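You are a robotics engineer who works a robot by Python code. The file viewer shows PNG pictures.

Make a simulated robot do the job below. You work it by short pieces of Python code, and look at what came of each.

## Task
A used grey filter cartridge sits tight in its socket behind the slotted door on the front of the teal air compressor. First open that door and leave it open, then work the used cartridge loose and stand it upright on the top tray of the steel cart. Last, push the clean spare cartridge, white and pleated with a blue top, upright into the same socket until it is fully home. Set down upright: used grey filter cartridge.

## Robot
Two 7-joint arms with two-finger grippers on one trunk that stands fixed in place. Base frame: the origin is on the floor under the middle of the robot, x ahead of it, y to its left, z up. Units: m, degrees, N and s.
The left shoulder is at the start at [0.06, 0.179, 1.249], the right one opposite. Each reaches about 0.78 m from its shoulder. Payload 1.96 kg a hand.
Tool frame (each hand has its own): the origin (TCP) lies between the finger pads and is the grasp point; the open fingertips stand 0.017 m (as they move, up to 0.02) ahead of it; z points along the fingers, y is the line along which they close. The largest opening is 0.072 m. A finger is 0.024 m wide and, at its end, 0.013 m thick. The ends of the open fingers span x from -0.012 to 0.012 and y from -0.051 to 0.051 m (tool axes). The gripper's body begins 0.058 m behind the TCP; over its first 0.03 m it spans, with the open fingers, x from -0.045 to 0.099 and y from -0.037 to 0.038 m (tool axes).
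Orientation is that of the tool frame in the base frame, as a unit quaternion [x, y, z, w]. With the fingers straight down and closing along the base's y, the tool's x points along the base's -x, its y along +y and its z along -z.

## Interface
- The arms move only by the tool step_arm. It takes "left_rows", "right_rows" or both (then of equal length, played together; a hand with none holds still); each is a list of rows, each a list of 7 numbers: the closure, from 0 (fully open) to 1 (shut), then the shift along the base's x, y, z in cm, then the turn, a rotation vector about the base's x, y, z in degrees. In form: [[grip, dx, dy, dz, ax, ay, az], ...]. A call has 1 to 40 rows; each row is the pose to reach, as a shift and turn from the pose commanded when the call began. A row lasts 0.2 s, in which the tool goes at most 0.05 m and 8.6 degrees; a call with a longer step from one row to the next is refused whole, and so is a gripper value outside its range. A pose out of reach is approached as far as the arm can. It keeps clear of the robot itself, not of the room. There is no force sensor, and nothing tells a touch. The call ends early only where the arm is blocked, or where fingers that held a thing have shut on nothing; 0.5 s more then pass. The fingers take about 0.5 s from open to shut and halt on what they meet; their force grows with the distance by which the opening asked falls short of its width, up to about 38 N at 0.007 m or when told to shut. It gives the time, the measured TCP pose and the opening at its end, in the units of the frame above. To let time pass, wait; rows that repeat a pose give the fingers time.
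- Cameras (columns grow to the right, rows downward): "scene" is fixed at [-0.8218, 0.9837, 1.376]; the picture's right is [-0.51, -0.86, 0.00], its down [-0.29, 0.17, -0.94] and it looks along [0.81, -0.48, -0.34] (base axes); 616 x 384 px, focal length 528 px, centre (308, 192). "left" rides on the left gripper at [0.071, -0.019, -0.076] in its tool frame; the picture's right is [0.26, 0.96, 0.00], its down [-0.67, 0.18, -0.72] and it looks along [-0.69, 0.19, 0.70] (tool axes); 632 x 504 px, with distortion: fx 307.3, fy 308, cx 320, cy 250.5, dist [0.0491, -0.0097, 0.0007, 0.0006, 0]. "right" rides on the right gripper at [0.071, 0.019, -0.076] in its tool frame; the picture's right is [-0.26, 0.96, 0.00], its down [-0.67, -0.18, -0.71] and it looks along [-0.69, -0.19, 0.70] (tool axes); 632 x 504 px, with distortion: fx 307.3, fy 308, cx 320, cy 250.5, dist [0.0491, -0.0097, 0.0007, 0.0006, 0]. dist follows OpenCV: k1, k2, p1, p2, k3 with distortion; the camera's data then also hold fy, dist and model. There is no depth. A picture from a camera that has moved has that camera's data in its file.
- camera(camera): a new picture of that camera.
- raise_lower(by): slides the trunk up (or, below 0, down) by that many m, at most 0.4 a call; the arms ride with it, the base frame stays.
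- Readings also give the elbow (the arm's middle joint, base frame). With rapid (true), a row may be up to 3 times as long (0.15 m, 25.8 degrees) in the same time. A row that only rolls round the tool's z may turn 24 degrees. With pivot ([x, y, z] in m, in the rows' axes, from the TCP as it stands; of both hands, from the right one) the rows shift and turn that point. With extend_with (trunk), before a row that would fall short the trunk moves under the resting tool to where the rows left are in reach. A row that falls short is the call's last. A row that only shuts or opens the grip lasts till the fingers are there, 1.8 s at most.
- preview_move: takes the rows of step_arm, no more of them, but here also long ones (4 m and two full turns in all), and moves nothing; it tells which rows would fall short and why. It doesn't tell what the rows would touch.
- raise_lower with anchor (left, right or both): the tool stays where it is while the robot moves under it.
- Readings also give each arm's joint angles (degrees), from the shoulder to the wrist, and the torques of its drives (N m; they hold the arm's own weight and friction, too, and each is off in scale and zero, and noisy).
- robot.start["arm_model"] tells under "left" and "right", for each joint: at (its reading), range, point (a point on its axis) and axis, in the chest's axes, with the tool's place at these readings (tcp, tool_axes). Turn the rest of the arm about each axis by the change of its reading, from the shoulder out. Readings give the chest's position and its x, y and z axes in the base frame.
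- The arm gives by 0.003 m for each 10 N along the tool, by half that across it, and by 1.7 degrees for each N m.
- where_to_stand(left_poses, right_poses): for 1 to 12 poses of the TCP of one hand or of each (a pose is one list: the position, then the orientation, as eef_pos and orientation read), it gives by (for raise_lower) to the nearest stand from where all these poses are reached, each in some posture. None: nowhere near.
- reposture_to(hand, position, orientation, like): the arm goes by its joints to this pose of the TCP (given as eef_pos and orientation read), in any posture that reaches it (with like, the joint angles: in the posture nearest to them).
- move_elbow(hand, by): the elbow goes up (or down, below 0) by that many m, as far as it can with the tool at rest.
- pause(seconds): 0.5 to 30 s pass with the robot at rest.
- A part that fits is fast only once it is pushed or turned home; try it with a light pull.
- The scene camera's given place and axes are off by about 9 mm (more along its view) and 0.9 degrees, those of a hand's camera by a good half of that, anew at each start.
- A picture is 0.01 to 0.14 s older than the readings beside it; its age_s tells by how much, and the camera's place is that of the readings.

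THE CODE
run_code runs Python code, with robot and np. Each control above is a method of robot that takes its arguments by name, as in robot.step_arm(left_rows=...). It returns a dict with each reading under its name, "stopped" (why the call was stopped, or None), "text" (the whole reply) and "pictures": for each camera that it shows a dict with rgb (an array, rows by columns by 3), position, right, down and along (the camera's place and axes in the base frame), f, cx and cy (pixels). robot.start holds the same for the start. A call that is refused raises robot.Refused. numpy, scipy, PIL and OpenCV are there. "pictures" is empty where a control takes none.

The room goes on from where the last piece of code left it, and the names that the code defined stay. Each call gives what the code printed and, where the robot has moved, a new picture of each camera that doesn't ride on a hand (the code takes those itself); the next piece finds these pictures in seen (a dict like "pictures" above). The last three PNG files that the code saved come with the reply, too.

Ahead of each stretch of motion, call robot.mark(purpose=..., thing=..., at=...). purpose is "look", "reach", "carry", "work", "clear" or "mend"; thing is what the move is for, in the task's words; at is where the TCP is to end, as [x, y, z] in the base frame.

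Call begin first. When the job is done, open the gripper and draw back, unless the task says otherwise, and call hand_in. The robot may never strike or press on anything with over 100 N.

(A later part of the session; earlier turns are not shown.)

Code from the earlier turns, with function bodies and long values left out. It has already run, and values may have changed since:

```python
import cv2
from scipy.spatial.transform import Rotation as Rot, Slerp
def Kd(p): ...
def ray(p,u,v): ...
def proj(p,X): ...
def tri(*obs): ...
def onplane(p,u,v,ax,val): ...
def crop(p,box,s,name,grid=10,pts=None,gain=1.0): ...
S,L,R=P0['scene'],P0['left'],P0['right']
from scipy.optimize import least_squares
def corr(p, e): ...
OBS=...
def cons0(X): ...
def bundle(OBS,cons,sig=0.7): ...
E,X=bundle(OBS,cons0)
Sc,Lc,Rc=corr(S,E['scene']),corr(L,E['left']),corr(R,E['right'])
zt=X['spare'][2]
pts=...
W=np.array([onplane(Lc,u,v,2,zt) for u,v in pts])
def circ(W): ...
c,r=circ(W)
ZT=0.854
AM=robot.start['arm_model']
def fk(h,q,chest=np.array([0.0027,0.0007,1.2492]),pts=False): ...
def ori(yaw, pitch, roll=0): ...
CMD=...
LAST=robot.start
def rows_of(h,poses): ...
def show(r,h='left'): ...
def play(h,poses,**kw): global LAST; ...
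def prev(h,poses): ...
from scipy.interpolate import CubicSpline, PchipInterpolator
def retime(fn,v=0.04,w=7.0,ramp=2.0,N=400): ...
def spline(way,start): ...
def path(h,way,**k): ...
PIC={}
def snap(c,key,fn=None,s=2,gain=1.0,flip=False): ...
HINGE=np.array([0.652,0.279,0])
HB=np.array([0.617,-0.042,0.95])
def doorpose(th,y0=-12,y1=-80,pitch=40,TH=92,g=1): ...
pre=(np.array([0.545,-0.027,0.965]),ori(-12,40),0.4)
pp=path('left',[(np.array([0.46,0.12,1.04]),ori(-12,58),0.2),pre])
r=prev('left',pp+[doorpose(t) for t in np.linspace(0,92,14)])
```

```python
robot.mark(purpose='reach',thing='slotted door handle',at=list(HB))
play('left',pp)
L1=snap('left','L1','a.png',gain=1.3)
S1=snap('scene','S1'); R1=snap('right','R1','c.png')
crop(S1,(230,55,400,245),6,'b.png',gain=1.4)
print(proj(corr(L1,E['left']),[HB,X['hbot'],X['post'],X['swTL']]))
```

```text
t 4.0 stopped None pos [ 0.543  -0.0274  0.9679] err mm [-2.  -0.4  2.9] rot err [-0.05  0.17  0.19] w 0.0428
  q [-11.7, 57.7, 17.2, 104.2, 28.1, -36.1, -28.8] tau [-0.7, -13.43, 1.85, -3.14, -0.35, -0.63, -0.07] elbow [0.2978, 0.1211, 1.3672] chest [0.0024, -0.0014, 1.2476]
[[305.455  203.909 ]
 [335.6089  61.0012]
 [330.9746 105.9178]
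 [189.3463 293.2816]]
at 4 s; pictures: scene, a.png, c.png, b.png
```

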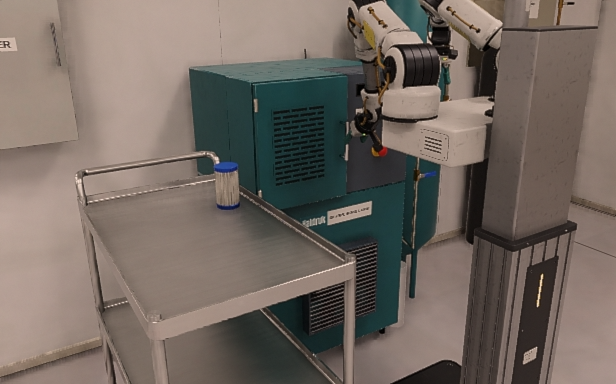

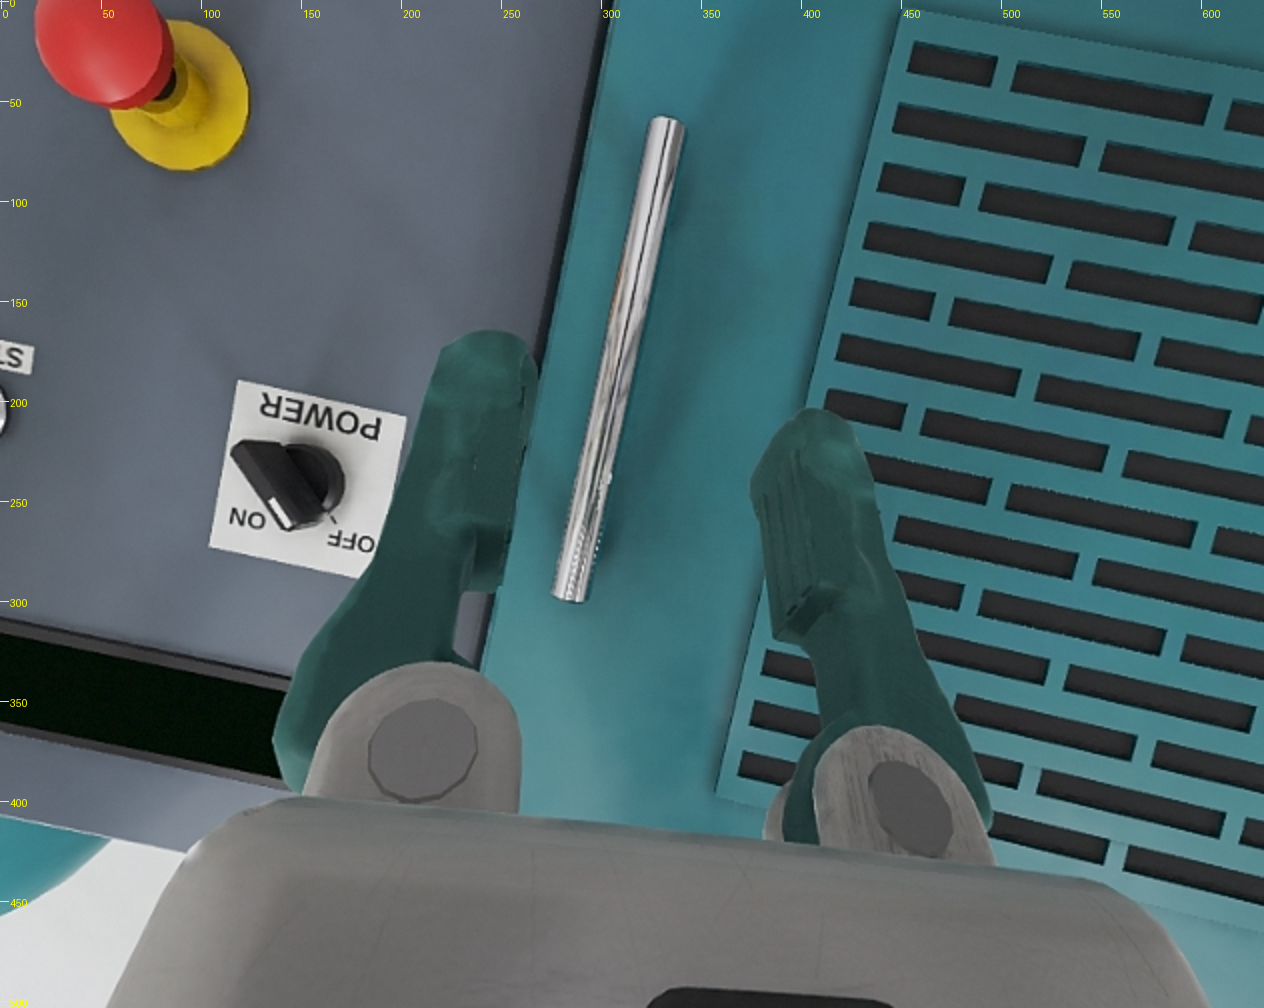

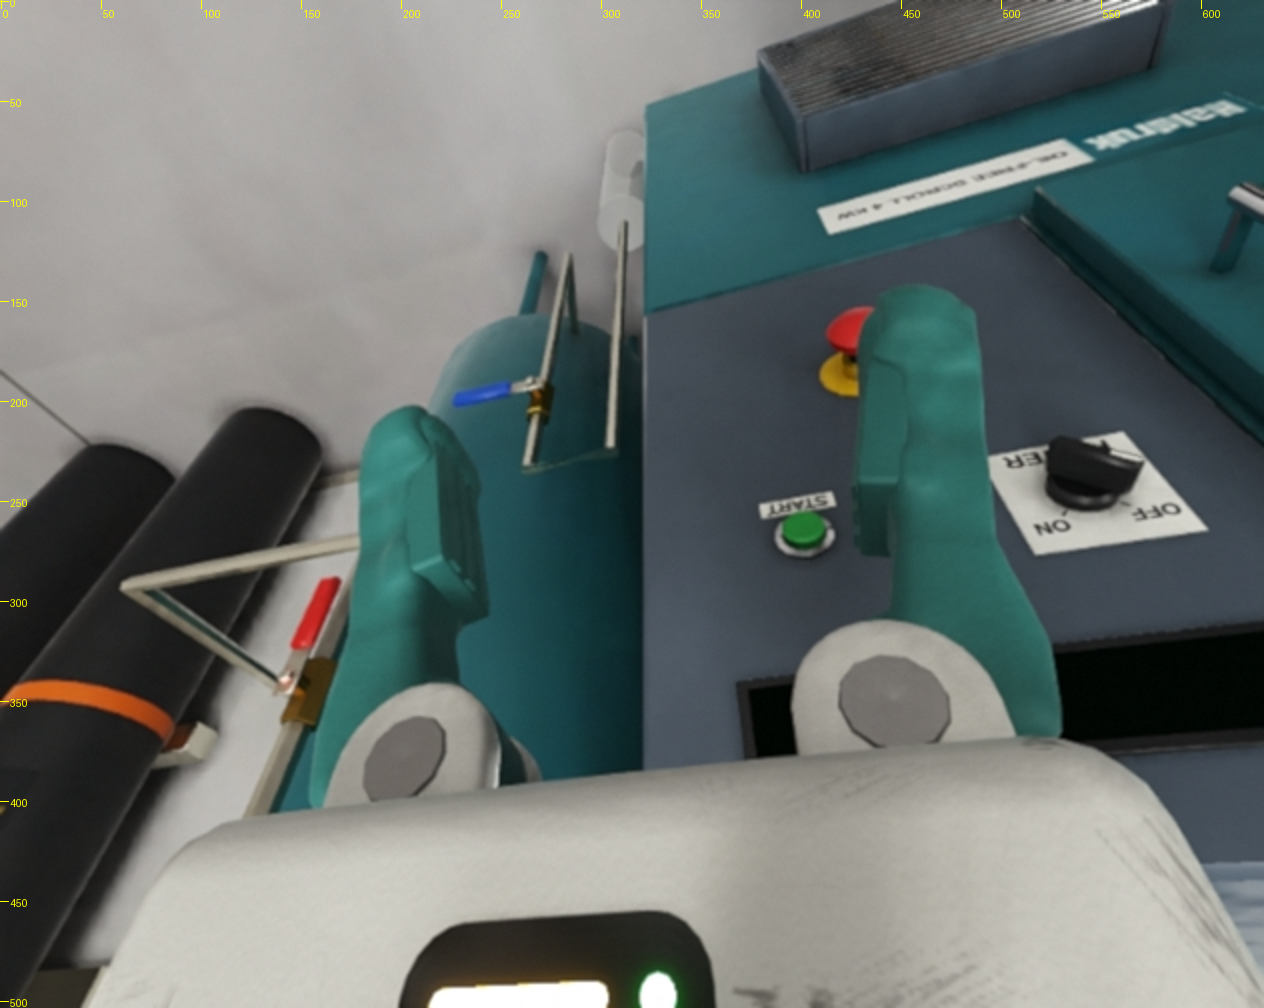

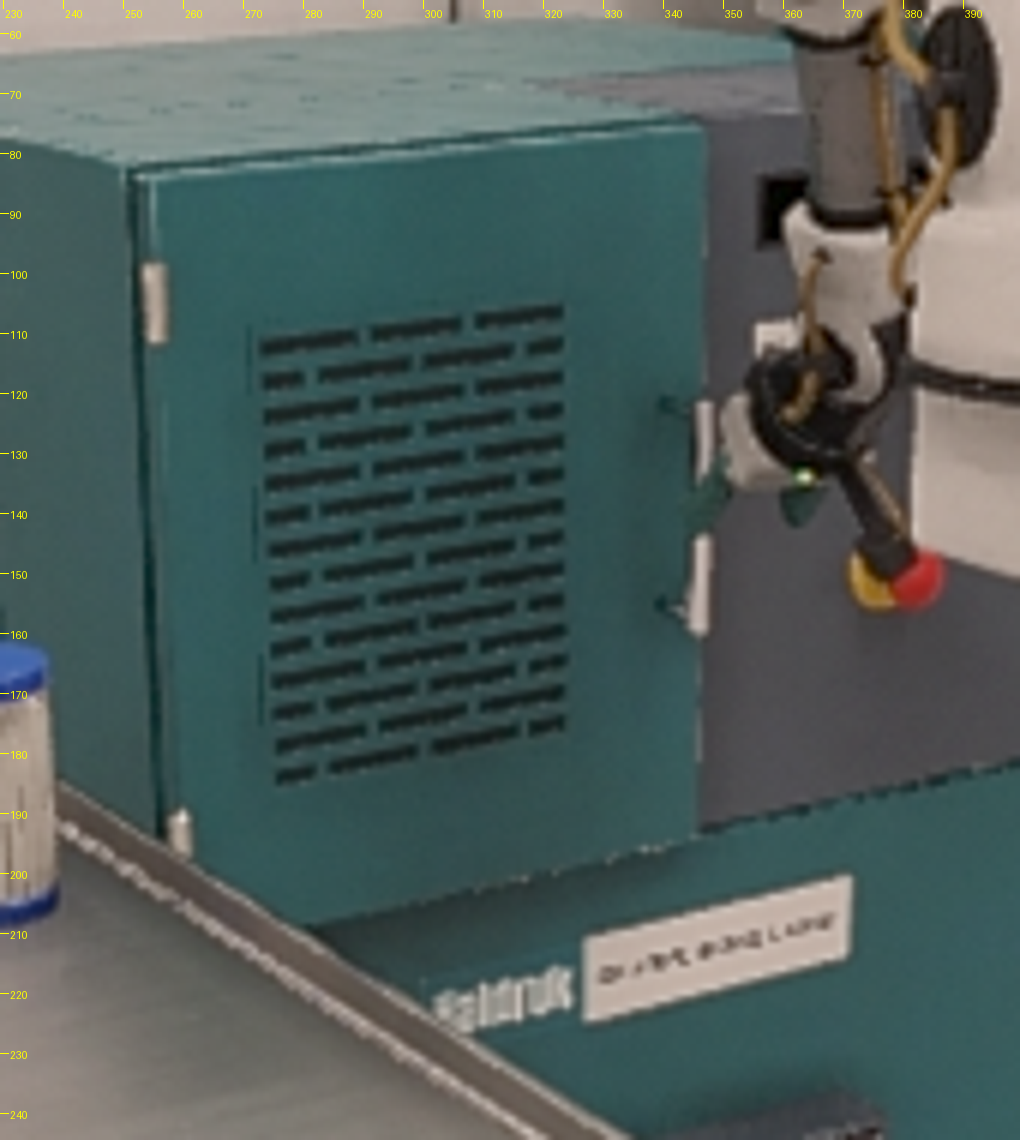

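```python
OBS['swTR'].append((L1,104,272.5)); OBS['swBL'].append((L1,203.3,208))
OBS['hbot'].append((L1,333.5,62)); OBS['htop']=[(S,346.8,121.3),(L1,284.5,298.5)]
OBS['slotBR'].append((L1,457,20.5)); OBS['slotB2'].append((L1,606,47.5))
OBS['slotTR']=[(S,323.3,105),(L1,368.5,387.7)]
def cons1(X):
    r=cons0(X)
    r+=list((X['hbot'][:2]-X['htop'][:2])/0.0005)
    r+=list((X['slotBR'][:2]-X['slotTR'][:2])/0.0005)
    r.append((X['slotTR'][2]-X['slotTL'][2])/0.001)
    # one common yaw for the faces
    k=(X['labTL'][0]-X['labTR'][0])/(X['labTL'][1]-X['labTR'][1])
    f=lambda n:X[n][0]-k*X[n][1]
    for n in ['slotTL','slotT1','slotB2']: r.append((f(n)-f('slotBR'))/0.0007)
    for n in ['swTL','swTR']: r.append((f(n)-f('labTL'))/0.002)
    return r
E,X=bundle(OBS,cons1)
Sc,Lc,Rc=corr(S,E['scene']),corr(L,E['left']),corr(R,E['right'])
for xd in [0.645,0.65,0.655]:
  print([onplane(Sc,u,v,0,xd) for n,(u,v) in dict(hingeT=(255.2,98.5),hingeB=(259.5,190),doorTL=(255,83.5)).items()],onplane(Lc,228.5,169,0,xd))
print(robot.camera(camera='left')['text'])
```

```text
cost 8.414859854735472 52
scene [ 0.0017 -0.0022 -0.0024] [0.2519 0.4714 0.9102]
left [ 0.0012 -0.0013  0.0033] [ 0.0528  0.1009 -0.3787]
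right [-0.0001  0.0013  0.0022] [-0.1744 -0.0023  0.2188]
labTL [ 0.6793 -0.0013  0.6679] [0.002  0.0028 0.0029]
labBL [ 0.6788 -0.0012  0.6148] [0.0021 0.0029 0.0032]
labTR [ 0.6791 -0.2065  0.6682] [0.0022 0.0028 0.003 ]
labBR [ 0.6788 -0.2064  0.6146] [0.0023 0.0028 0.0032]
swTL [ 0.6796 -0.124   1.032 ] [0.0021 0.0025 0.0019]
swTR [ 0.6795 -0.1907  1.032 ] [0.002  0.0024 0.0019]
swBL [ 0.6795 -0.1239  0.9661] [0.0021 0.0024 0.0019]
doorBR [ 0.6577 -0.0706  0.7298] [0.0024 0.0029 0.0033]
hbot [ 0.6196 -0.0421  0.8715] [0.002  0.0024 0.002 ]
post [ 0.6561 -0.0423  0.8804] [0.0023 0.0029 0.0027]
spare [0.4775 0.4615 0.9713] [0.0022 0.0028 0.0028]
slotTL [0.6551 0.2179 1.0648] [0.0017 0.0026 0.0019]
slotT1 [0.655  0.1577 1.0647] [0.0016 0.0026 0.0019]
slotBR [0.6549 0.0261 0.8157] [0.0014 0.0025 0.0021]
slotB2 [0.6551 0.1189 0.8159] [0.0015 0.0027 0.0022]
htop [ 0.6196 -0.0422  1.0066] [0.0021 0.0024 0.002 ]
slotTR [0.655  0.026  1.0649] [0.0014 0.0025 0.002 ]
[array([0.645 , 0.2824, 1.1119]), array([0.645 , 0.2819, 0.8149]), array([0.645 , 0.2807, 1.1572])] [0.645  0.2795 0.7512]
[array([0.65 , 0.28 , 1.111]), array([0.65  , 0.2795, 0.8129]), array([0.65  , 0.2783, 1.1565])] [0.65   0.2783 0.7437]
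[array([0.655 , 0.2776, 1.1101]), array([0.655 , 0.2771, 0.811 ]), array([0.655 , 0.276 , 1.1557])] [0.655  0.2771 0.7362]
taken
at 4 s; pictures: none, as the robot has not moved
```

```python
OFF=np.array([0.002,0.0004,-0.002])
HINGE=np.array([0.655,0.2775,0])+OFF;HB=np.array([0.6196,-0.0422,0.95])+OFF
g0=doorpose(0,g=0.5)
robot.mark(purpose='reach',thing='slotted door handle',at=list(HB))
pp=path('left',[g0],v=0.03,ramp=1.5)
play('left',pp+[doorpose(0,g=1)])
L2=snap('left','L2','a.png',gain=1.3)
```

```text
t 6.6 stopped None pos [ 0.6221 -0.045   0.949 ] err mm [ 0.5 -3.2  1. ] rot err [-0.23 -0.06 -0.01] w 0.0057
  q [-16.2, 68.7, 11.7, 79.6, 35.2, -23.3, -35.8] tau [0.78, -15.57, -0.5, -3.37, -0.11, -0.95, -0.01] elbow [0.3106, 0.102, 1.3157] chest [0.0034, -0.0021, 1.2483]
at 7 s; pictures: scene, a.png
```

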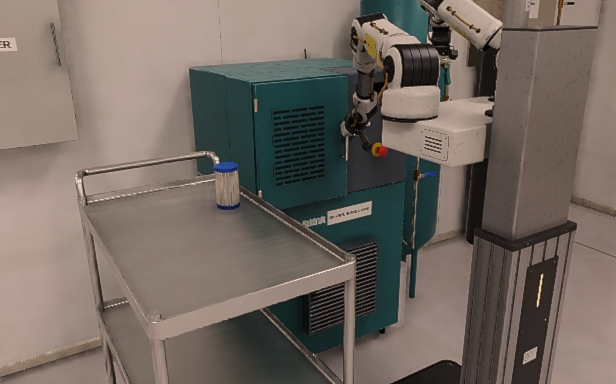

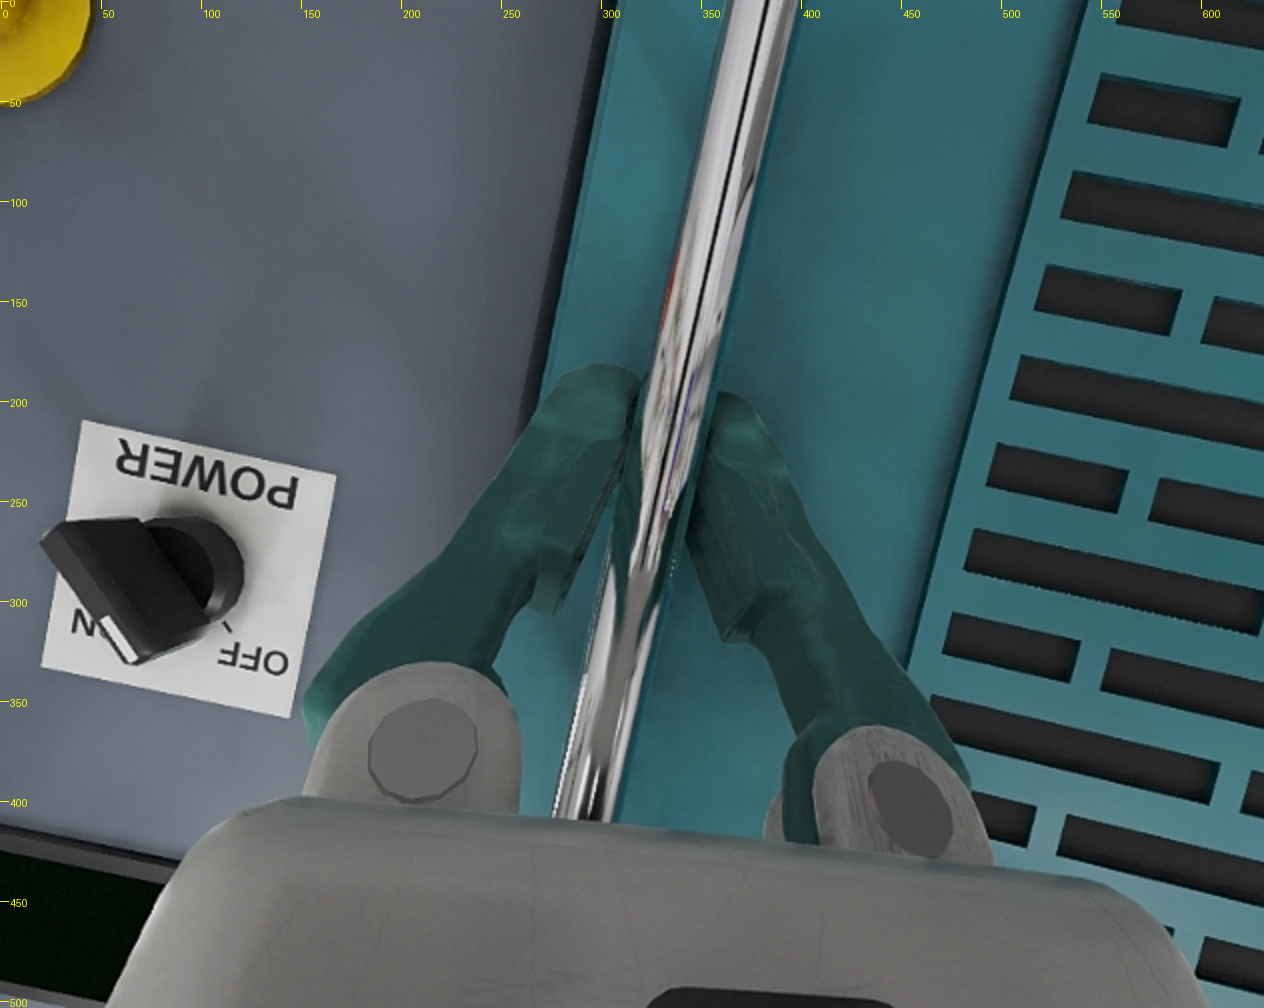

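```python
HINGE=np.array([0.657,0.275,0]);HB=np.array([0.6216,-0.0452,0.948])
robot.mark(purpose='work',thing='slotted door',at=list(doorpose(92)[0]))
pp=retime(lambda s:doorpose(55*s),v=0.03,w=6,ramp=2.5)
print(len(pp))
play('left',pp)
L3=snap('left','L3','a.png',gain=1.3)
S3=snap('scene','S3');crop(S3,(190,40,440,280),4,'b.png',gain=1.4,grid=20)
```

```text
13
t 9.9 stopped None pos [0.3744 0.123  0.9502] err mm [-0.   2.7  2.2] rot err [ 0.1  -0.04  0.18] w 0.0041
  q [33.1, 54.4, 15.2, 134.6, -64.1, -41.2, -16.6] tau [-1.76, -8.35, 2.04, 3.59, -0.97, -0.31, -0.02] elbow [0.2653, 0.3015, 1.3798] chest [0.004, 0.0009, 1.2495]
at 10 s; pictures: scene, a.png, b.png
```

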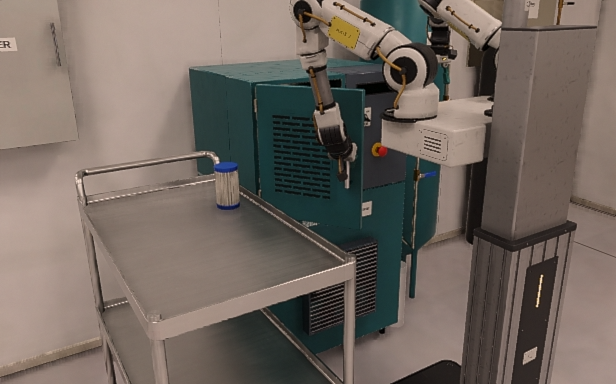

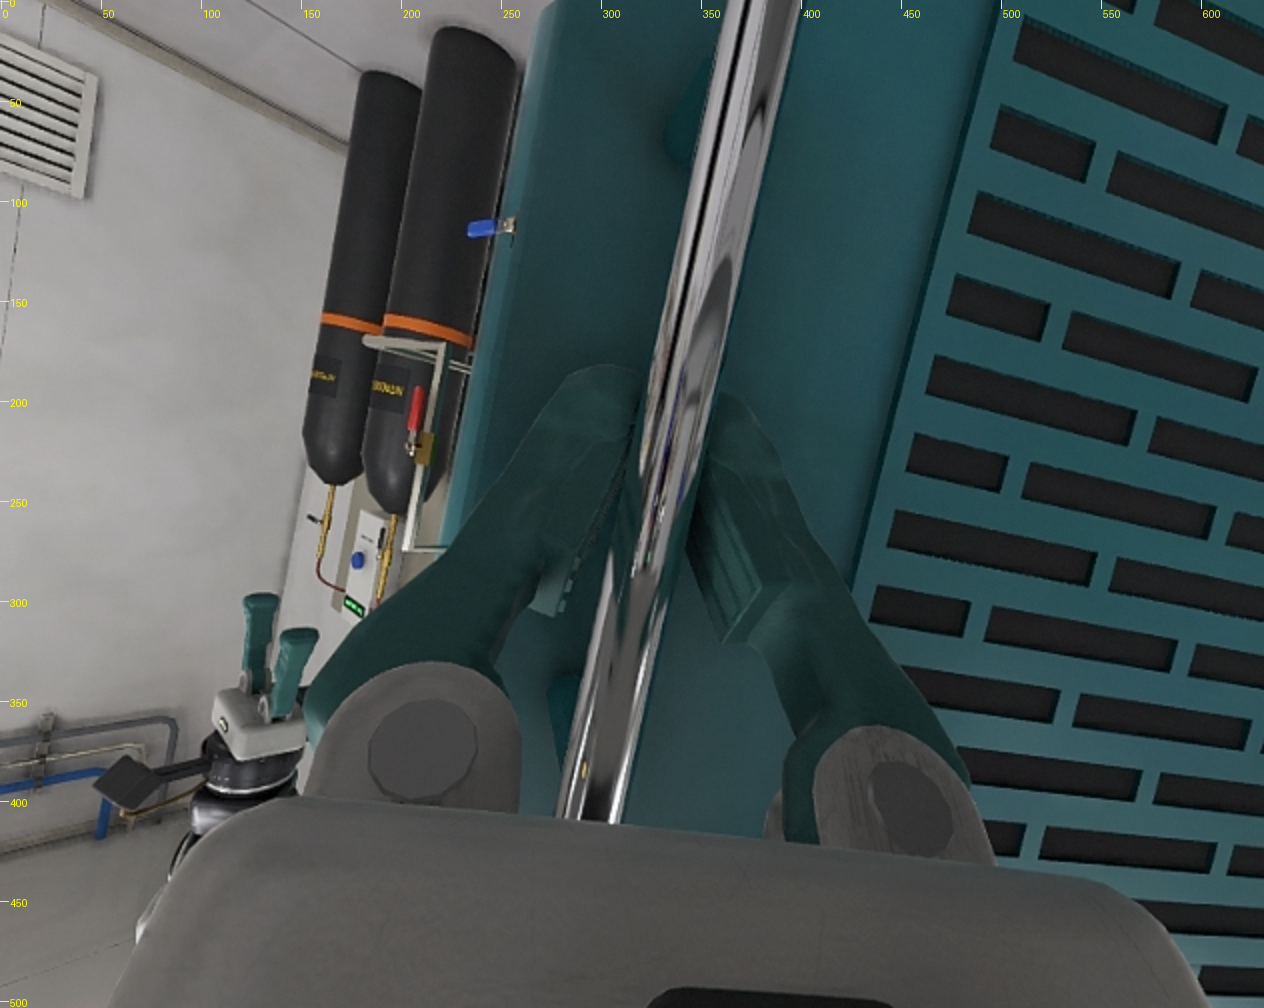

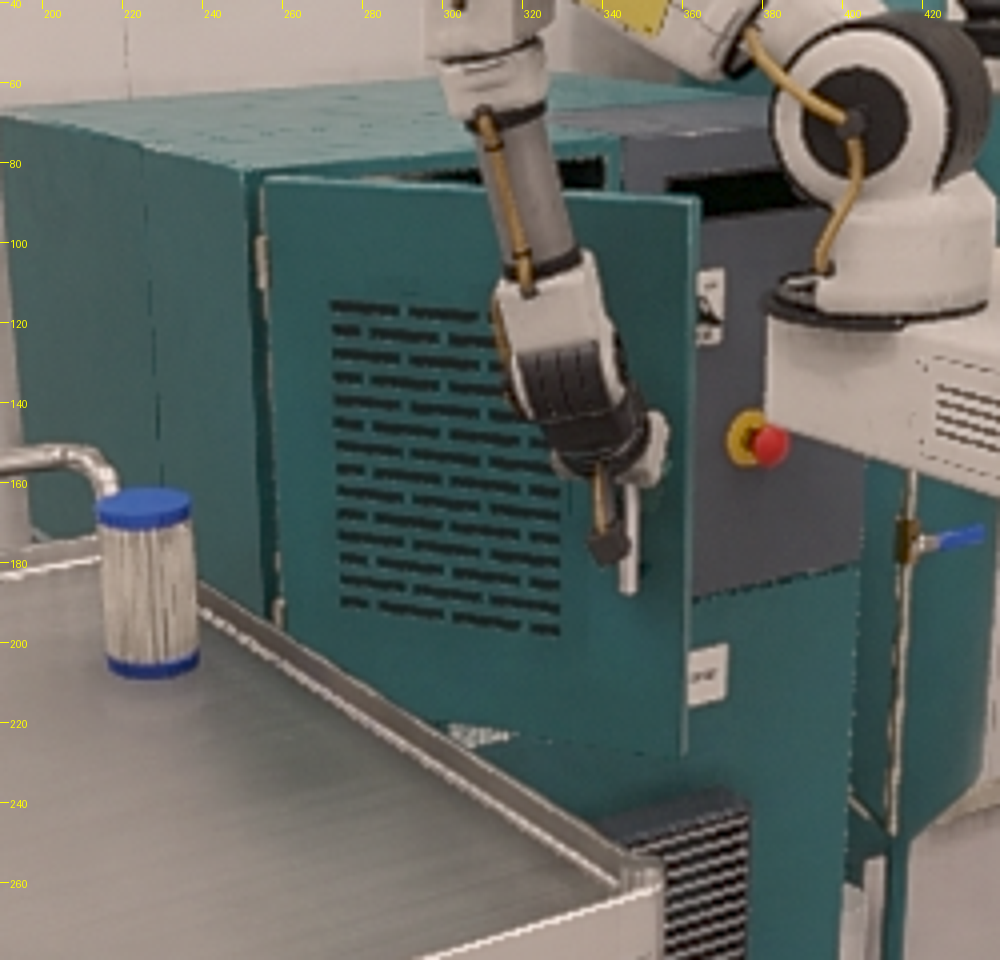

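```python
def dp2(th):
    p,Rr,g=doorpose(th)
    dh=np.array([0.004,0.0,0]); k=min(1,(th-55)/6)
    return (p+k*(dh-Rot.from_euler('z',-th,degrees=True).apply(dh)),Rr,g)
pp=retime(lambda s:dp2(55+36*s),v=0.03,w=6,ramp=2.5)
prev('left',pp)
play('left',pp)
L4=snap('left','L4','a.png',gain=1.3)
S4=snap('scene','S4');crop(S4,(190,40,440,280),4,'b.png',gain=1.6,grid=20)
```

```text
every row is in reach
t 12.9 stopped None pos [0.3409 0.3199 0.9496] err mm [-0.6 -0.1  1.6] rot err [0.07 0.07 0.16] w 0.0022
  q [40.1, 59.2, -8.8, 103.5, -128.7, -66.4, 11.4] tau [-0.72, -12.74, -0.75, -1.44, 0.02, -0.83, -0.04] elbow [0.2452, 0.3456, 1.3575] chest [0.0031, 0.0002, 1.2493]
at 13 s; pictures: scene, a.png, b.png
```

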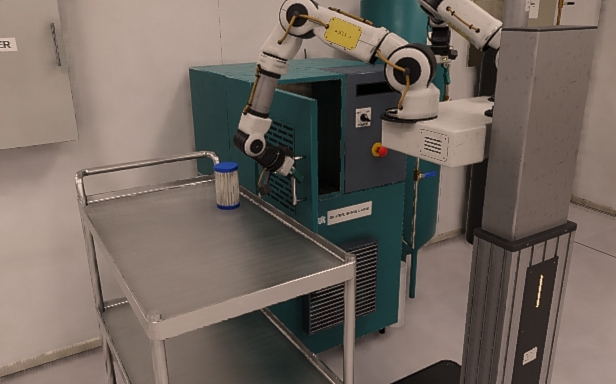

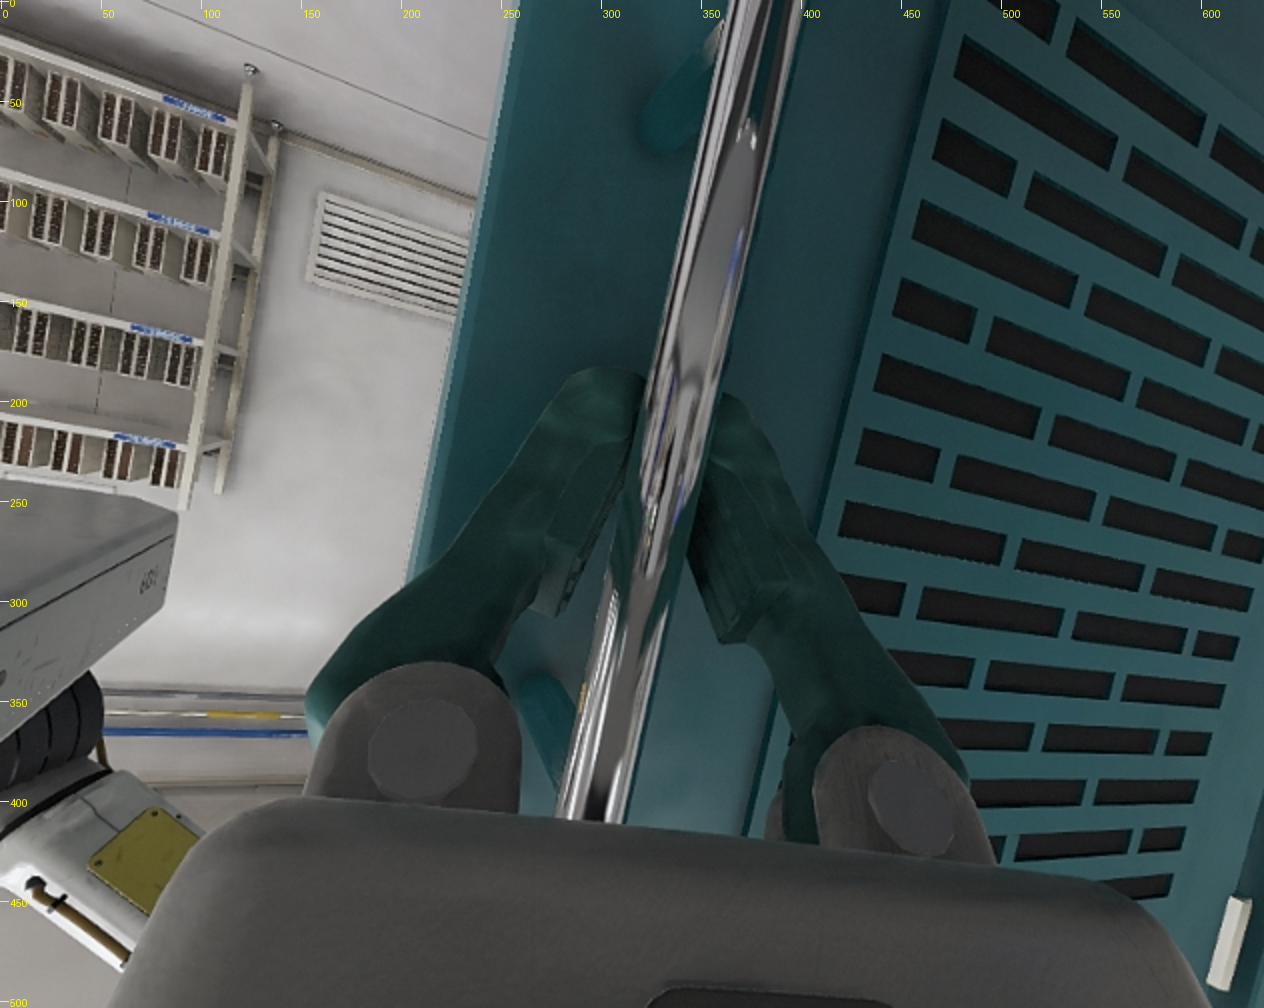

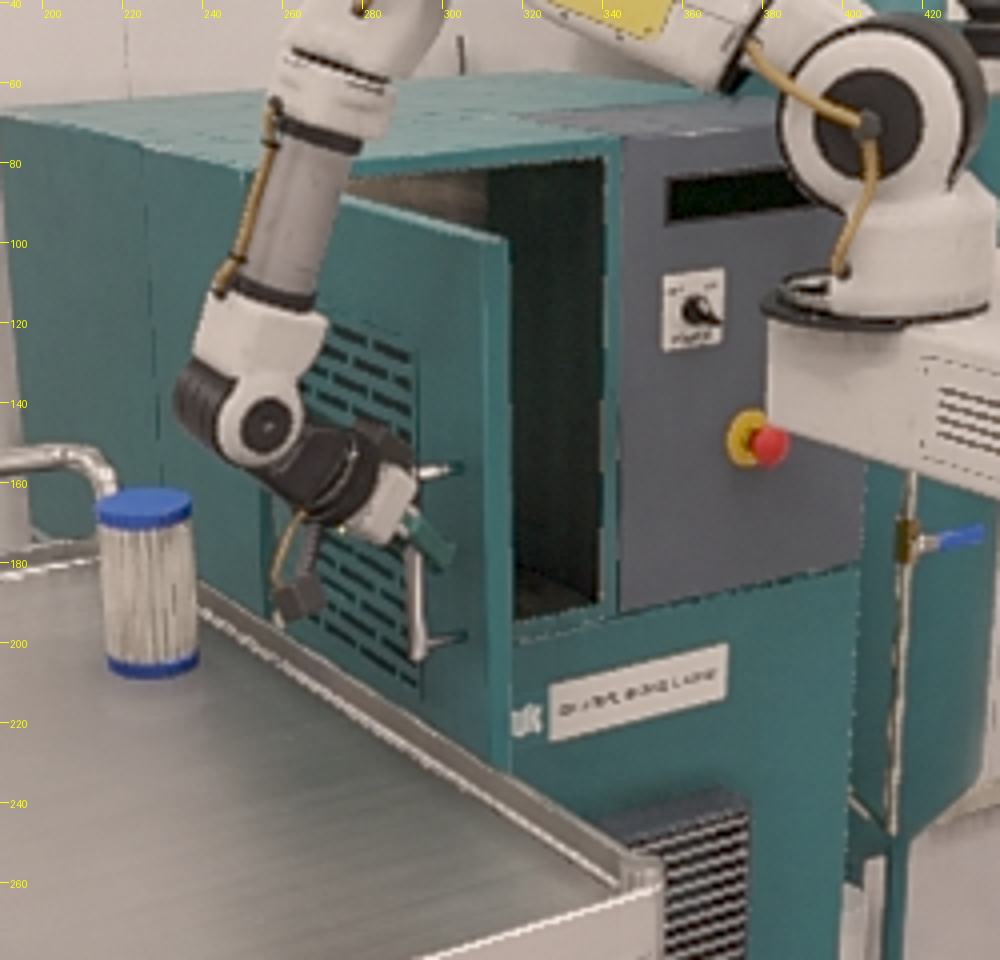

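```python
for n,(u,v) in dict(openTR=(340.3,78.7),openBR=(339.7,190)).items(): print(n,onplane(Sc,u,v,0,0.679))
print('back corner',onplane(Sc,311,88,1,-0.058))
print('door corner',onplane(Sc,310.5,99.5,1,0.283),onplane(Sc,316.5,98.7,0,0.315))
RNG=np.array(AM['left']['range'])
def ik(p,Rr,q0,chest,w3=0.002):
    Rm=Rr.as_matrix()
    def f(q):
        a,b=fk('left',q,chest)
        return np.r_[(a-p)*1000,np.degrees(cv2.Rodrigues(b@Rm.T)[0][:,0])*3,(q-q0)*0.005,q[2]*w3]
    s=least_squares(f,np.clip(q0,RNG[:,0]+.01,RNG[:,1]-.01),bounds=(RNG[:,0],RNG[:,1]),max_nfev=40)
    return s.x,np.linalg.norm(s.fun[:6])
BOX={'door':([0.312,0.258,0.73],[0.68,0.286,1.158]),'handle':([0.333,0.28,0.868],[0.348,0.327,1.01]),
     'low':([0.678,-0.33,0.1],[1.2,0.28,0.745]),'top':([0.678,-0.33,1.138],[1.2,0.28,1.16]),
     'rw':([0.678,-0.33,0.7],[1.2,-0.055,1.16]),'lw':([0.678,0.258,0.7],[1.2,0.28,1.16]),
     'tray':([-0.01,0.368,0.8],[0.73,0.82,0.854]),'rim':([-0.01,0.368,0.8],[0.73,0.388,0.876]),
     'spare':([0.446,0.429,0.85],[0.512,0.494,0.972])}
def spheres(q,chest,g,load=None):
    p,Rm,J=fk('left',q,chest,pts=True);out=[]
    for a,b,r,n in [(J[1],J[3],0.06,'upper'),(J[3],J[4],0.055,'elbow'),(J[4],J[5],0.045,'fore'),(J[5],p-Rm[:,2]*0.1,0.047,'wrist')]:
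        for s in np.linspace(0,1,7): out.append((a+(b-a)*s,r,n))
    w=0.036*(1-g)+0.007
    for c,r,n in [((0,w,0.008),.013,'fing'),((0,-w,0.008),.013,'fing'),((0,w,-0.02),.013,'fing'),((0,-w,-0.02),.013,'fing'),((0,.03,-.045),.014,'fing'),((0,-.03,-.045),.014,'fing'),
                  ((.03,.022,-.075),.022,'body'),((.03,-.022,-.075),.022,'body'),((-.03,.022,-.075),.022,'body'),((-.03,-.022,-.075),.022,'body'),((0.085,-0.023,-0.092),.03,'cam')]+(load or []):
        out.append((p+Rm@np.array(c),r,n))
    return out
def check(poses,q0=None,chest=None,load=None,every=1):
    q=np.array(LAST['left_joint angles'] if q0 is None else q0,float); chest=np.array(LAST['chest position'] if chest is None else chest)
    for i,(p,Rr,g) in enumerate(poses):
        q,e=ik(np.array(p),Rr,q,chest); best=[]
        for c,r,n in spheres(q,chest,min(g,0.15) if load else g,load):
            for k,(lo,hi) in BOX.items():
                best.append((np.linalg.norm(np.maximum(0,np.maximum(np.array(lo)-c,c-hi)))-r,n,k))
        b=min(best)
        if i%every==0 or i==len(poses)-1: print(i,np.round(p,3),np.round(q).astype(int),'e%.1f'%e,'clr %.3f %s-%s'%b)
    return q
p4,R4,_=CMD['left']
rel=(p4,R4,0.45)
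way=[(p4+np.array([-0.008,0.05,0.045]),ori(-76,41),0.35),(np.array([0.37,0.385,1.14]),ori(-45,45),0.1),(np.array([0.43,0.345,1.225]),ori(-15,45),0),(np.array([0.48,0.20,1.228]),ori(-5,45),0),(np.array([0.53,0.115,1.12]),ori(-6,45),0)]
pp=[rel]+retime(spline(way,rel),v=0.042,w=7.5)
check(pp);prev('left',pp)
```

```text
openTR [ 0.679  -0.0571  1.1419]
openBR [ 0.679  -0.0584  0.7395]
back corner [ 0.8721 -0.058   1.0874]
door corner [0.3195 0.283  1.1536] [0.315  0.2678 1.1547]
0 [0.342 0.32  0.948] [  40   60   -9  102 -129  -66   12] e0.0 clr 0.004 fing-handle
1 [0.34  0.329 0.953] [  41   60   -9  102 -130  -68   12] e0.0 clr 0.006 fing-handle
2 [0.335 0.353 0.971] [  43   58  -11  100 -132  -71   14] e0.0 clr 0.015 fing-handle
3 [0.334 0.373 1.005] [  43   53  -14  101 -131  -74   16] e0.0 clr 0.029 fing-handle
4 [0.34  0.379 1.043] [  40   45  -18  106 -128  -75   21] e0.0 clr 0.036 fing-handle
5 [0.348 0.382 1.077] [  35   39  -23  109 -124  -76   26] e0.0 clr 0.058 fing-handle
6 [0.358 0.384 1.106] [  30   34  -29  113 -120  -75   32] e0.0 clr 0.059 fing-door
7 [0.368 0.385 1.134] [  23   29  -36  115 -116  -74   38] e0.0 clr 0.055 fing-door
8 [0.379 0.383 1.159] [  13   25  -45  118 -112  -73   45] e0.0 clr 0.049 fing-door
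9 [0.391 0.377 1.182] [  -2   24  -60  120 -107  -72   52] e0.0 clr 0.043 fing-door
10 [0.405 0.368 1.203] [ -18   22  -72  122 -104  -68   60] e0.0 clr 0.044 fing-door
11 [0.422 0.354 1.221] [ -33   18  -82  124 -105  -59   70] e0.0 clr 0.050 fing-door
12 [0.442 0.323 1.226] [ -53   15  -93  127 -104  -47   79] e0.0 clr 0.049 fing-door
13 [0.454 0.285 1.227] [ -68   22 -101  130  -97  -46   85] e0.0 clr 0.044 cam-door
14 [0.465 0.246 1.228] [ -76   30 -103  132  -92  -45   92] e0.0 clr 0.048 cam-door
15 [0.477 0.208 1.228] [ -80   40 -103  131  -87  -47  100] e0.0 clr 0.052 fing-door
16 [0.493 0.173 1.218] [-81  45 -98 129 -84 -45 104] e0.0 clr 0.056 fing-door
17 [0.507 0.148 1.189] [-79  49 -90 127 -77 -43 104] e0.0 clr 0.059 fing-door
18 [0.519 0.13  1.155] [-76  54 -83 126 -68 -42 102] e0.0 clr 0.072 fing-door
19 [0.527 0.118 1.129] [-73  57 -78 124 -62 -41 100] e0.0 clr 0.082 fing-door
20 [0.53  0.115 1.12 ] [-72  58 -76 123 -60 -42  99] e0.0 clr 0.086 fing-door
every row is in reach
at 13 s; pictures: scene
```

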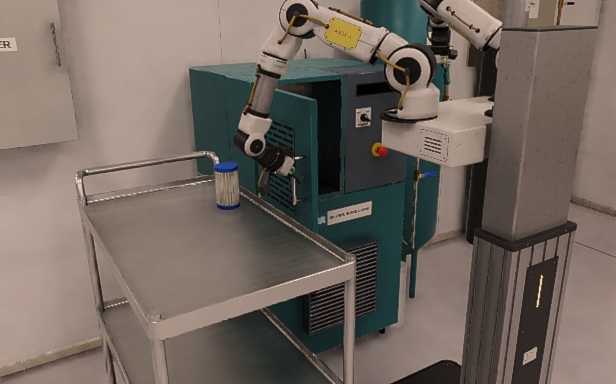

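```python
ch=np.array([0.003,0,1.249])
def sim(poses,q,w3):
    q=np.array(q,float)
    for p,Rr,g in poses: q,e=ik(np.array(p),Rr,q,ch,w3)
    return np.round(q,1)
st=(np.array(robot.start['left_eef_pos']),Rot.from_quat(robot.start['left_orientation']),0)
p1=retime(spline([(np.array([0.46,0.12,1.04]),ori(-12,58),0.2),pre],st))
for w3 in [0,0.002,0.005,0.01]:
    print(w3,sim(p1,robot.start['left_joint angles'],w3),
      sim([doorpose(t) for t in np.linspace(0,55,13)],[-16.2, 68.7, 11.7, 79.6, 35.2, -23.3, -35.8],w3),
      sim([doorpose(t) for t in np.linspace(55,91,10)],[33.1, 54.4, 15.2, 134.6, -64.1, -41.2, -16.6],w3),
      sim(pp,LAST['left_joint angles'],w3),sep='\n   ')
```

```text
0
   [ -3.6  61.8  26.2 102.9  29.2 -39.  -38.6]
   [ 21.5  53.6   6.  133.7 -62.9 -48.3 -11.1]
   [  46.    59.4   -2.4  103.6 -134.1  -62.7   14.2]
   [-75.7  77.3 -85.3 123.1 -56.  -56.  110.9]
0.002
   [ -3.8  61.7  26.  102.9  29.2 -38.9 -38.4]
   [ 20.6  53.5   5.3 133.7 -62.8 -48.9 -10.7]
   [  46.    59.4   -2.4  103.6 -134.1  -62.7   14.2]
   [-73.5  62.6 -78.4 123.1 -59.4 -44.9 101.9]
0.005
   [ -4.8  61.3  24.8 102.9  29.1 -38.5 -37.2]
   [ 17.6  53.4   2.9 133.7 -62.4 -50.8  -9.4]
   [  45.7   59.4   -2.7  103.6 -133.8  -62.8   14. ]
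   [   4.1   22.2   13.4  123.  -151.9   11.   150.5]
0.01
   [-11.9  59.   16.8 102.9  27.8 -35.7 -28.8]
   [ 11.9  53.3  -1.8 133.7 -61.4 -54.4  -7. ]
   [  44.5   59.5   -4.   103.6 -132.6  -63.5   13.3]
   [  -2.    21.8    6.8  123.  -160.5   10.2  160.6]
at 13 s; pictures: none, as the robot has not moved
```

```python
way=[(p4+np.array([-0.006,0.05,0.045]),ori(-74,40),0.35),(np.array([0.41,0.395,1.06]),ori(-30,36),0.1),(np.array([0.48,0.38,1.19]),ori(3,28),0),(np.array([0.50,0.32,1.255]),ori(6,26),0),(np.array([0.515,0.215,1.255]),ori(0,28),0),(np.array([0.53,0.115,1.12]),ori(-6,42),0)]
pp=[rel]+retime(spline(way,rel),v=0.044,w=8)
check(pp);prev('left',pp)
```

```text
0 [0.342 0.32  0.948] [  40   60   -9  102 -129  -66   12] e0.0 clr 0.004 fing-handle
1 [0.339 0.329 0.954] [  41   60   -9  102 -130  -68   12] e0.0 clr 0.006 fing-handle
2 [0.336 0.353 0.974] [  42   58  -12  100 -131  -72   14] e0.0 clr 0.015 fing-handle
3 [0.338 0.375 1.002] [  43   54  -14  101 -128  -75   16] e0.0 clr 0.026 fing-handle
4 [0.35  0.382 1.014] [  44   51  -15  103 -123  -74   20] e0.0 clr 0.023 fing-handle
5 [0.363 0.387 1.024] [  44   49  -14  105 -118  -72   23] e0.0 clr 0.023 fing-handle
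6 [0.376 0.39  1.033] [  45   47  -12  108 -113  -68   26] e0.0 clr 0.026 fing-handle
7 [0.39  0.393 1.042] [  46   44  -11  111 -107  -65   28] e0.0 clr 0.036 fing-handle
8 [0.405 0.395 1.054] [  46   41   -9  114 -101  -61   30] e0.0 clr 0.052 fing-handle
9 [0.42  0.395 1.073] [ 44  37  -9 117 -93 -58  32] e0.0 clr 0.057 fing-door
10 [0.434 0.394 1.095] [ 39  32 -11 121 -84 -55  34] e0.0 clr 0.054 fing-door
11 [0.448 0.391 1.12 ] [ 31  27 -16 125 -75 -52  36] e0.0 clr 0.051 fing-door
12 [0.464 0.387 1.151] [ 20  22 -24 127 -66 -48  39] e0.0 clr 0.046 fing-door
13 [0.48 0.38 1.19] [ 13  16 -26 128 -60 -40  42] e0.0 clr 0.035 cam-door
14 [0.49  0.361 1.226] [  1   9 -33 129 -59 -33  46] e0.0 clr 0.024 cam-door
15 [0.498 0.33  1.253] [ -6   3 -33 130 -55 -24  44] e0.0 clr 0.029 cam-door
16 [0.505 0.289 1.255] [ -9   0 -28 131 -42 -19  34] e0.0 clr 0.031 cam-door
17 [0.511 0.247 1.255] [-11  -1 -24 132 -33 -16  27] e0.0 clr 0.044 cam-door
18 [0.516 0.205 1.254] [-14  -1 -20 131 -25 -13  21] e0.0 clr 0.069 cam-door
19 [0.522 0.17  1.232] [-16   3 -17 130 -14 -12  13] e0.0 clr 0.070 fing-door
20 [0.525 0.146 1.198] [-18   9 -15 129  -8 -13  10] e0.0 clr 0.065 fing-door
21 [0.528 0.128 1.16 ] [-19  15 -13 127  -6 -14   9] e0.0 clr 0.074 fing-door
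22 [0.53  0.118 1.13 ] [-19  21 -12 125  -5 -14   9] e0.0 clr 0.083 fing-door
23 [0.53  0.115 1.12 ] [-19  22 -12 125  -5 -14   9] e0.0 clr 0.086 fing-door
every row is in reach
at 13 s; pictures: scene
```

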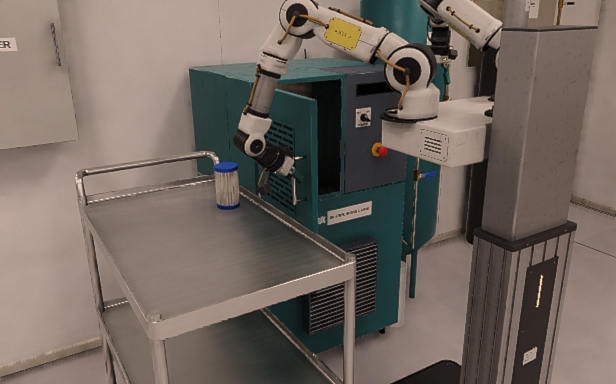

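```python
way=[(p4+np.array([-0.006,0.055,0.045]),ori(-74,40),0.35),(np.array([0.41,0.40,1.06]),ori(-30,36),0.1),(np.array([0.48,0.395,1.19]),ori(3,28),0),(np.array([0.50,0.33,1.265]),ori(6,25),0),(np.array([0.515,0.225,1.26]),ori(0,27),0),(np.array([0.53,0.115,1.12]),ori(-6,45),0)]
pp=retime(spline(way,rel),v=0.044,w=8)
prev('left',[rel]+pp)
robot.mark(purpose='clear',thing='slotted door handle',at=list(p4))
play('left',[rel])
robot.mark(purpose='reach',thing='used grey filter cartridge',at=[0.53,0.115,1.12])
play('left',pp)
L5=snap('left','L5','a.png',gain=1.4)
```

```text
every row is in reach
t 13.9 stopped None pos [0.3414 0.3196 0.9495] err mm [-0.1 -0.4  1.5] rot err [-0.01  0.14  0.12] w 0.04
  q [40.1, 59.3, -8.8, 103.4, -128.7, -66.5, 11.6] tau [-0.41, -12.61, -0.85, -1.69, 0.05, -0.85, -0.04] elbow [0.2473, 0.3441, 1.3564] chest [0.0031, 0.0001, 1.2492]
t 19.8 stopped None pos [0.528  0.1139 1.1199] err mm [-2.  -1.1 -0.1] rot err [ 0.14  0.03 -0.02] w 0.0696
  q [-4.0, 20.9, 4.8, 123.8, 17.2, -10.1, -16.4] tau [-0.48, -11.01, 0.05, -4.45, -0.19, -0.8, 0.01] elbow [0.1898, 0.1654, 1.4909] chest [0.0029, 0.0013, 1.2514]
at 20 s; pictures: scene, a.png
```

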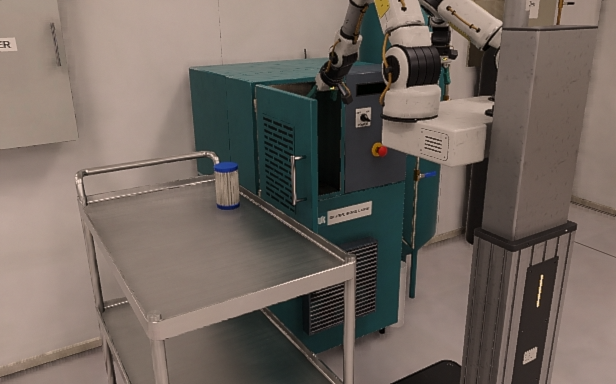

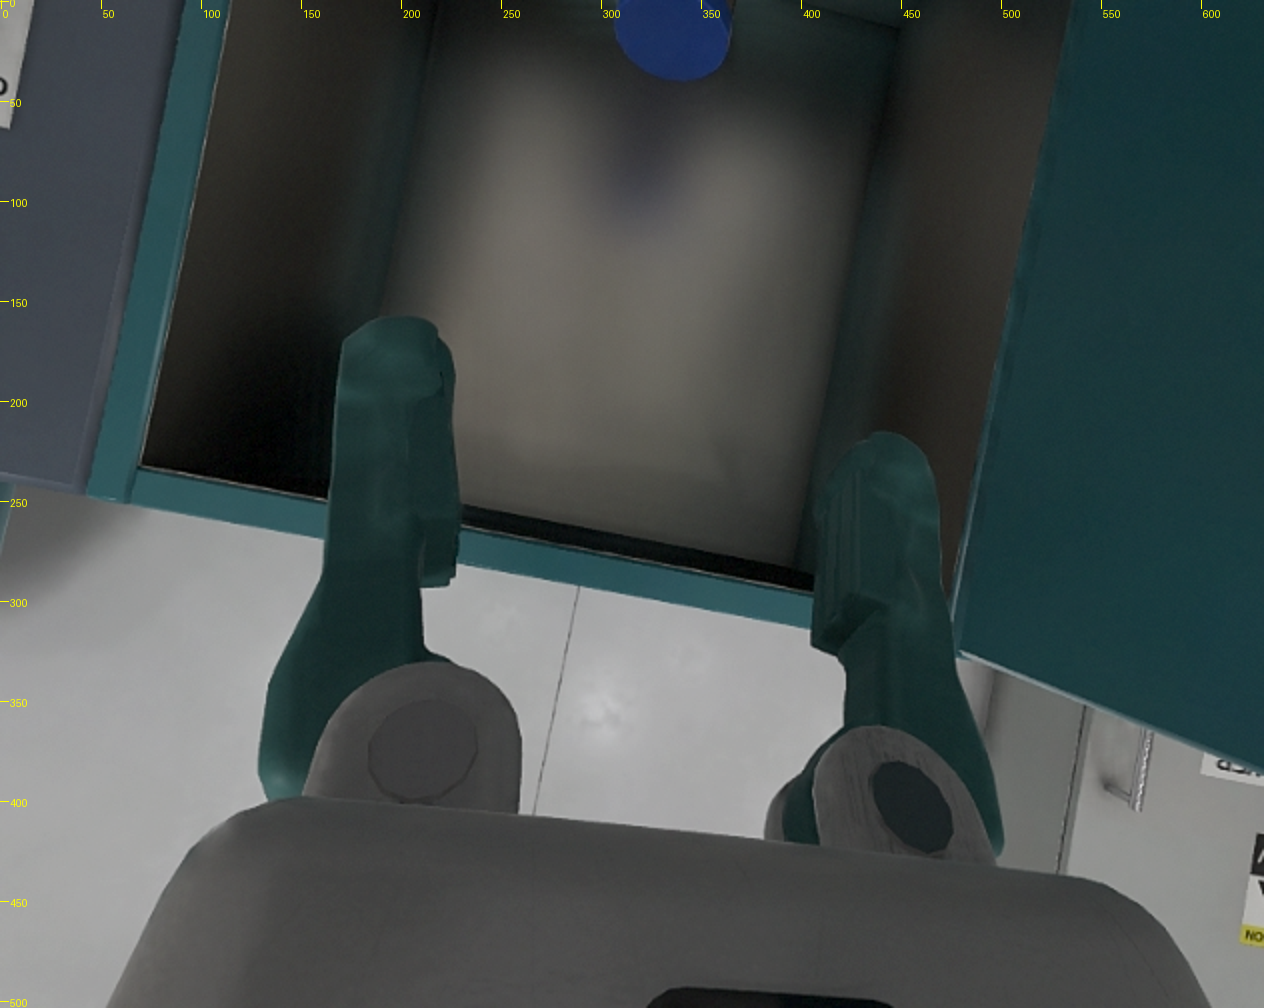

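```python
L5c=corr(L5,E['left'])
crop(L5,(290,0,390,60),10,'a.png',gain=1.6)
pts=[(306.5,10),(308,20),(314,30),(325,37.5),(340,40),(352,37.5),(360.5,29),(363.5,17),(360,3),(308,1)]
for z in [0.85,0.86,0.87,0.88,0.89]:
    print(z,circ(np.array([onplane(L5c,u,v,2,z) for u,v in pts])))
print(onplane(L5c,448,13,1,0.26))
def pose7(p,Rr): return list(map(float,p))+list(map(float,Rr.as_quat()))
for pit in [20,30,45]:
    r=robot.where_to_stand(left_poses=[pose7([0.79,0.1,0.84],ori(y,pit)) for y in [-25,-6,13]]+[pose7([0.478,0.461,0.94],ori(25,pit))])
    print(pit,r['text'])
```

```text
0.85 (array([0.7949, 0.1022]), np.float64(0.03532613952518513))
0.86 (array([0.7814, 0.1023]), np.float64(0.034032849988201885))
0.87 (array([0.7679, 0.1025]), np.float64(0.032739560451215025))
0.88 (array([0.7544, 0.1026]), np.float64(0.031446270914227636))
0.89 (array([0.741 , 0.1028]), np.float64(0.03015298137723045))
[0.87   0.26   0.7483]
20 by: None
30 by: None
45 by: None
at 20 s; pictures: scene, a.png
```

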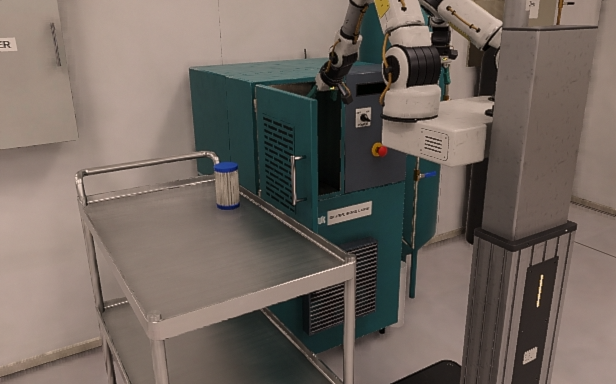

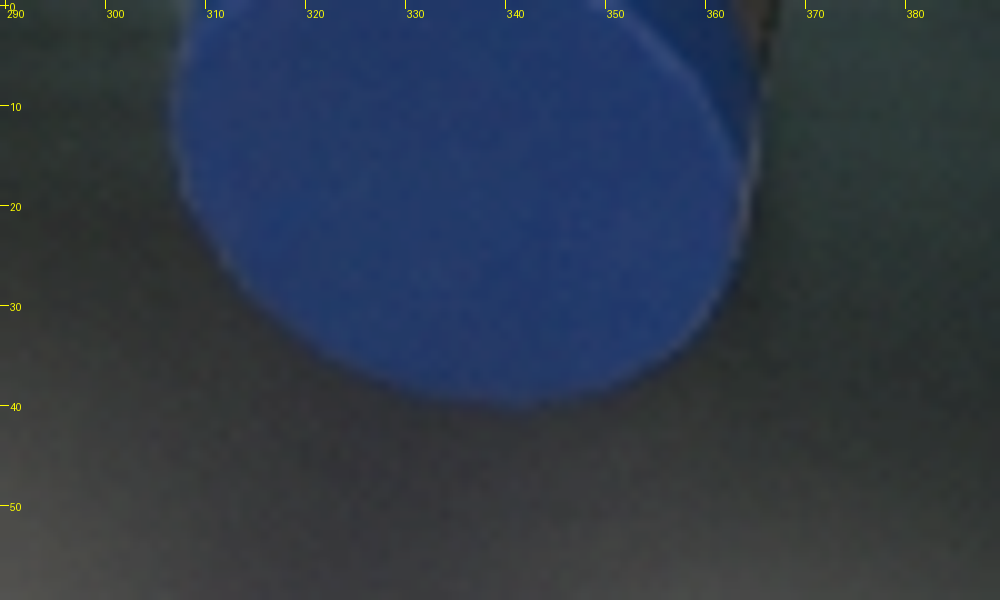

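```python
for pit in [10,20,25,30,35,40]:
    for dy in [0,12,20]:
        r=robot.where_to_stand(left_poses=[pose7([0.77,0.1025,0.845],ori(y,pit)) for y in [-6-dy,-6,-6+dy]]+[pose7([0.77,0.1025,0.90],ori(-6,pit))])
        print(pit,dy,r['text'])
# chest box
for n,(u,v) in dict(a=(382,120),b=(382,145),c=(449,167),d=(449,133)).items(): print(n,[onplane(Sc,u,v,1,y) for y in (0.24,0.26)])
```

```text
10 0 by: -0.3
10 12 by: -0.3
10 20 by: -0.3
20 0 by: -0.3
20 12 by: -0.3
20 20 by: -0.3
25 0 by: -0.3
25 12 by: -0.3
25 20 by: -0.3
30 0 by: -0.3
30 12 by: -0.3
30 20 by: None
35 0 by: None
35 12 by: None
35 20 by: None
40 0 by: None
40 12 by: None
40 20 by: None
a [array([0.0852, 0.24  , 1.1358]), array([0.0607, 0.26  , 1.1424])]
b [array([0.0821, 0.24  , 1.0791]), array([0.0577, 0.26  , 1.0872])]
c [array([-0.1239,  0.24  ,  1.0789]), array([-0.1428,  0.26  ,  1.087 ])]
d [array([-0.117 ,  0.24  ,  1.1451]), array([-0.136 ,  0.26  ,  1.1514])]
at 20 s; pictures: scene
```

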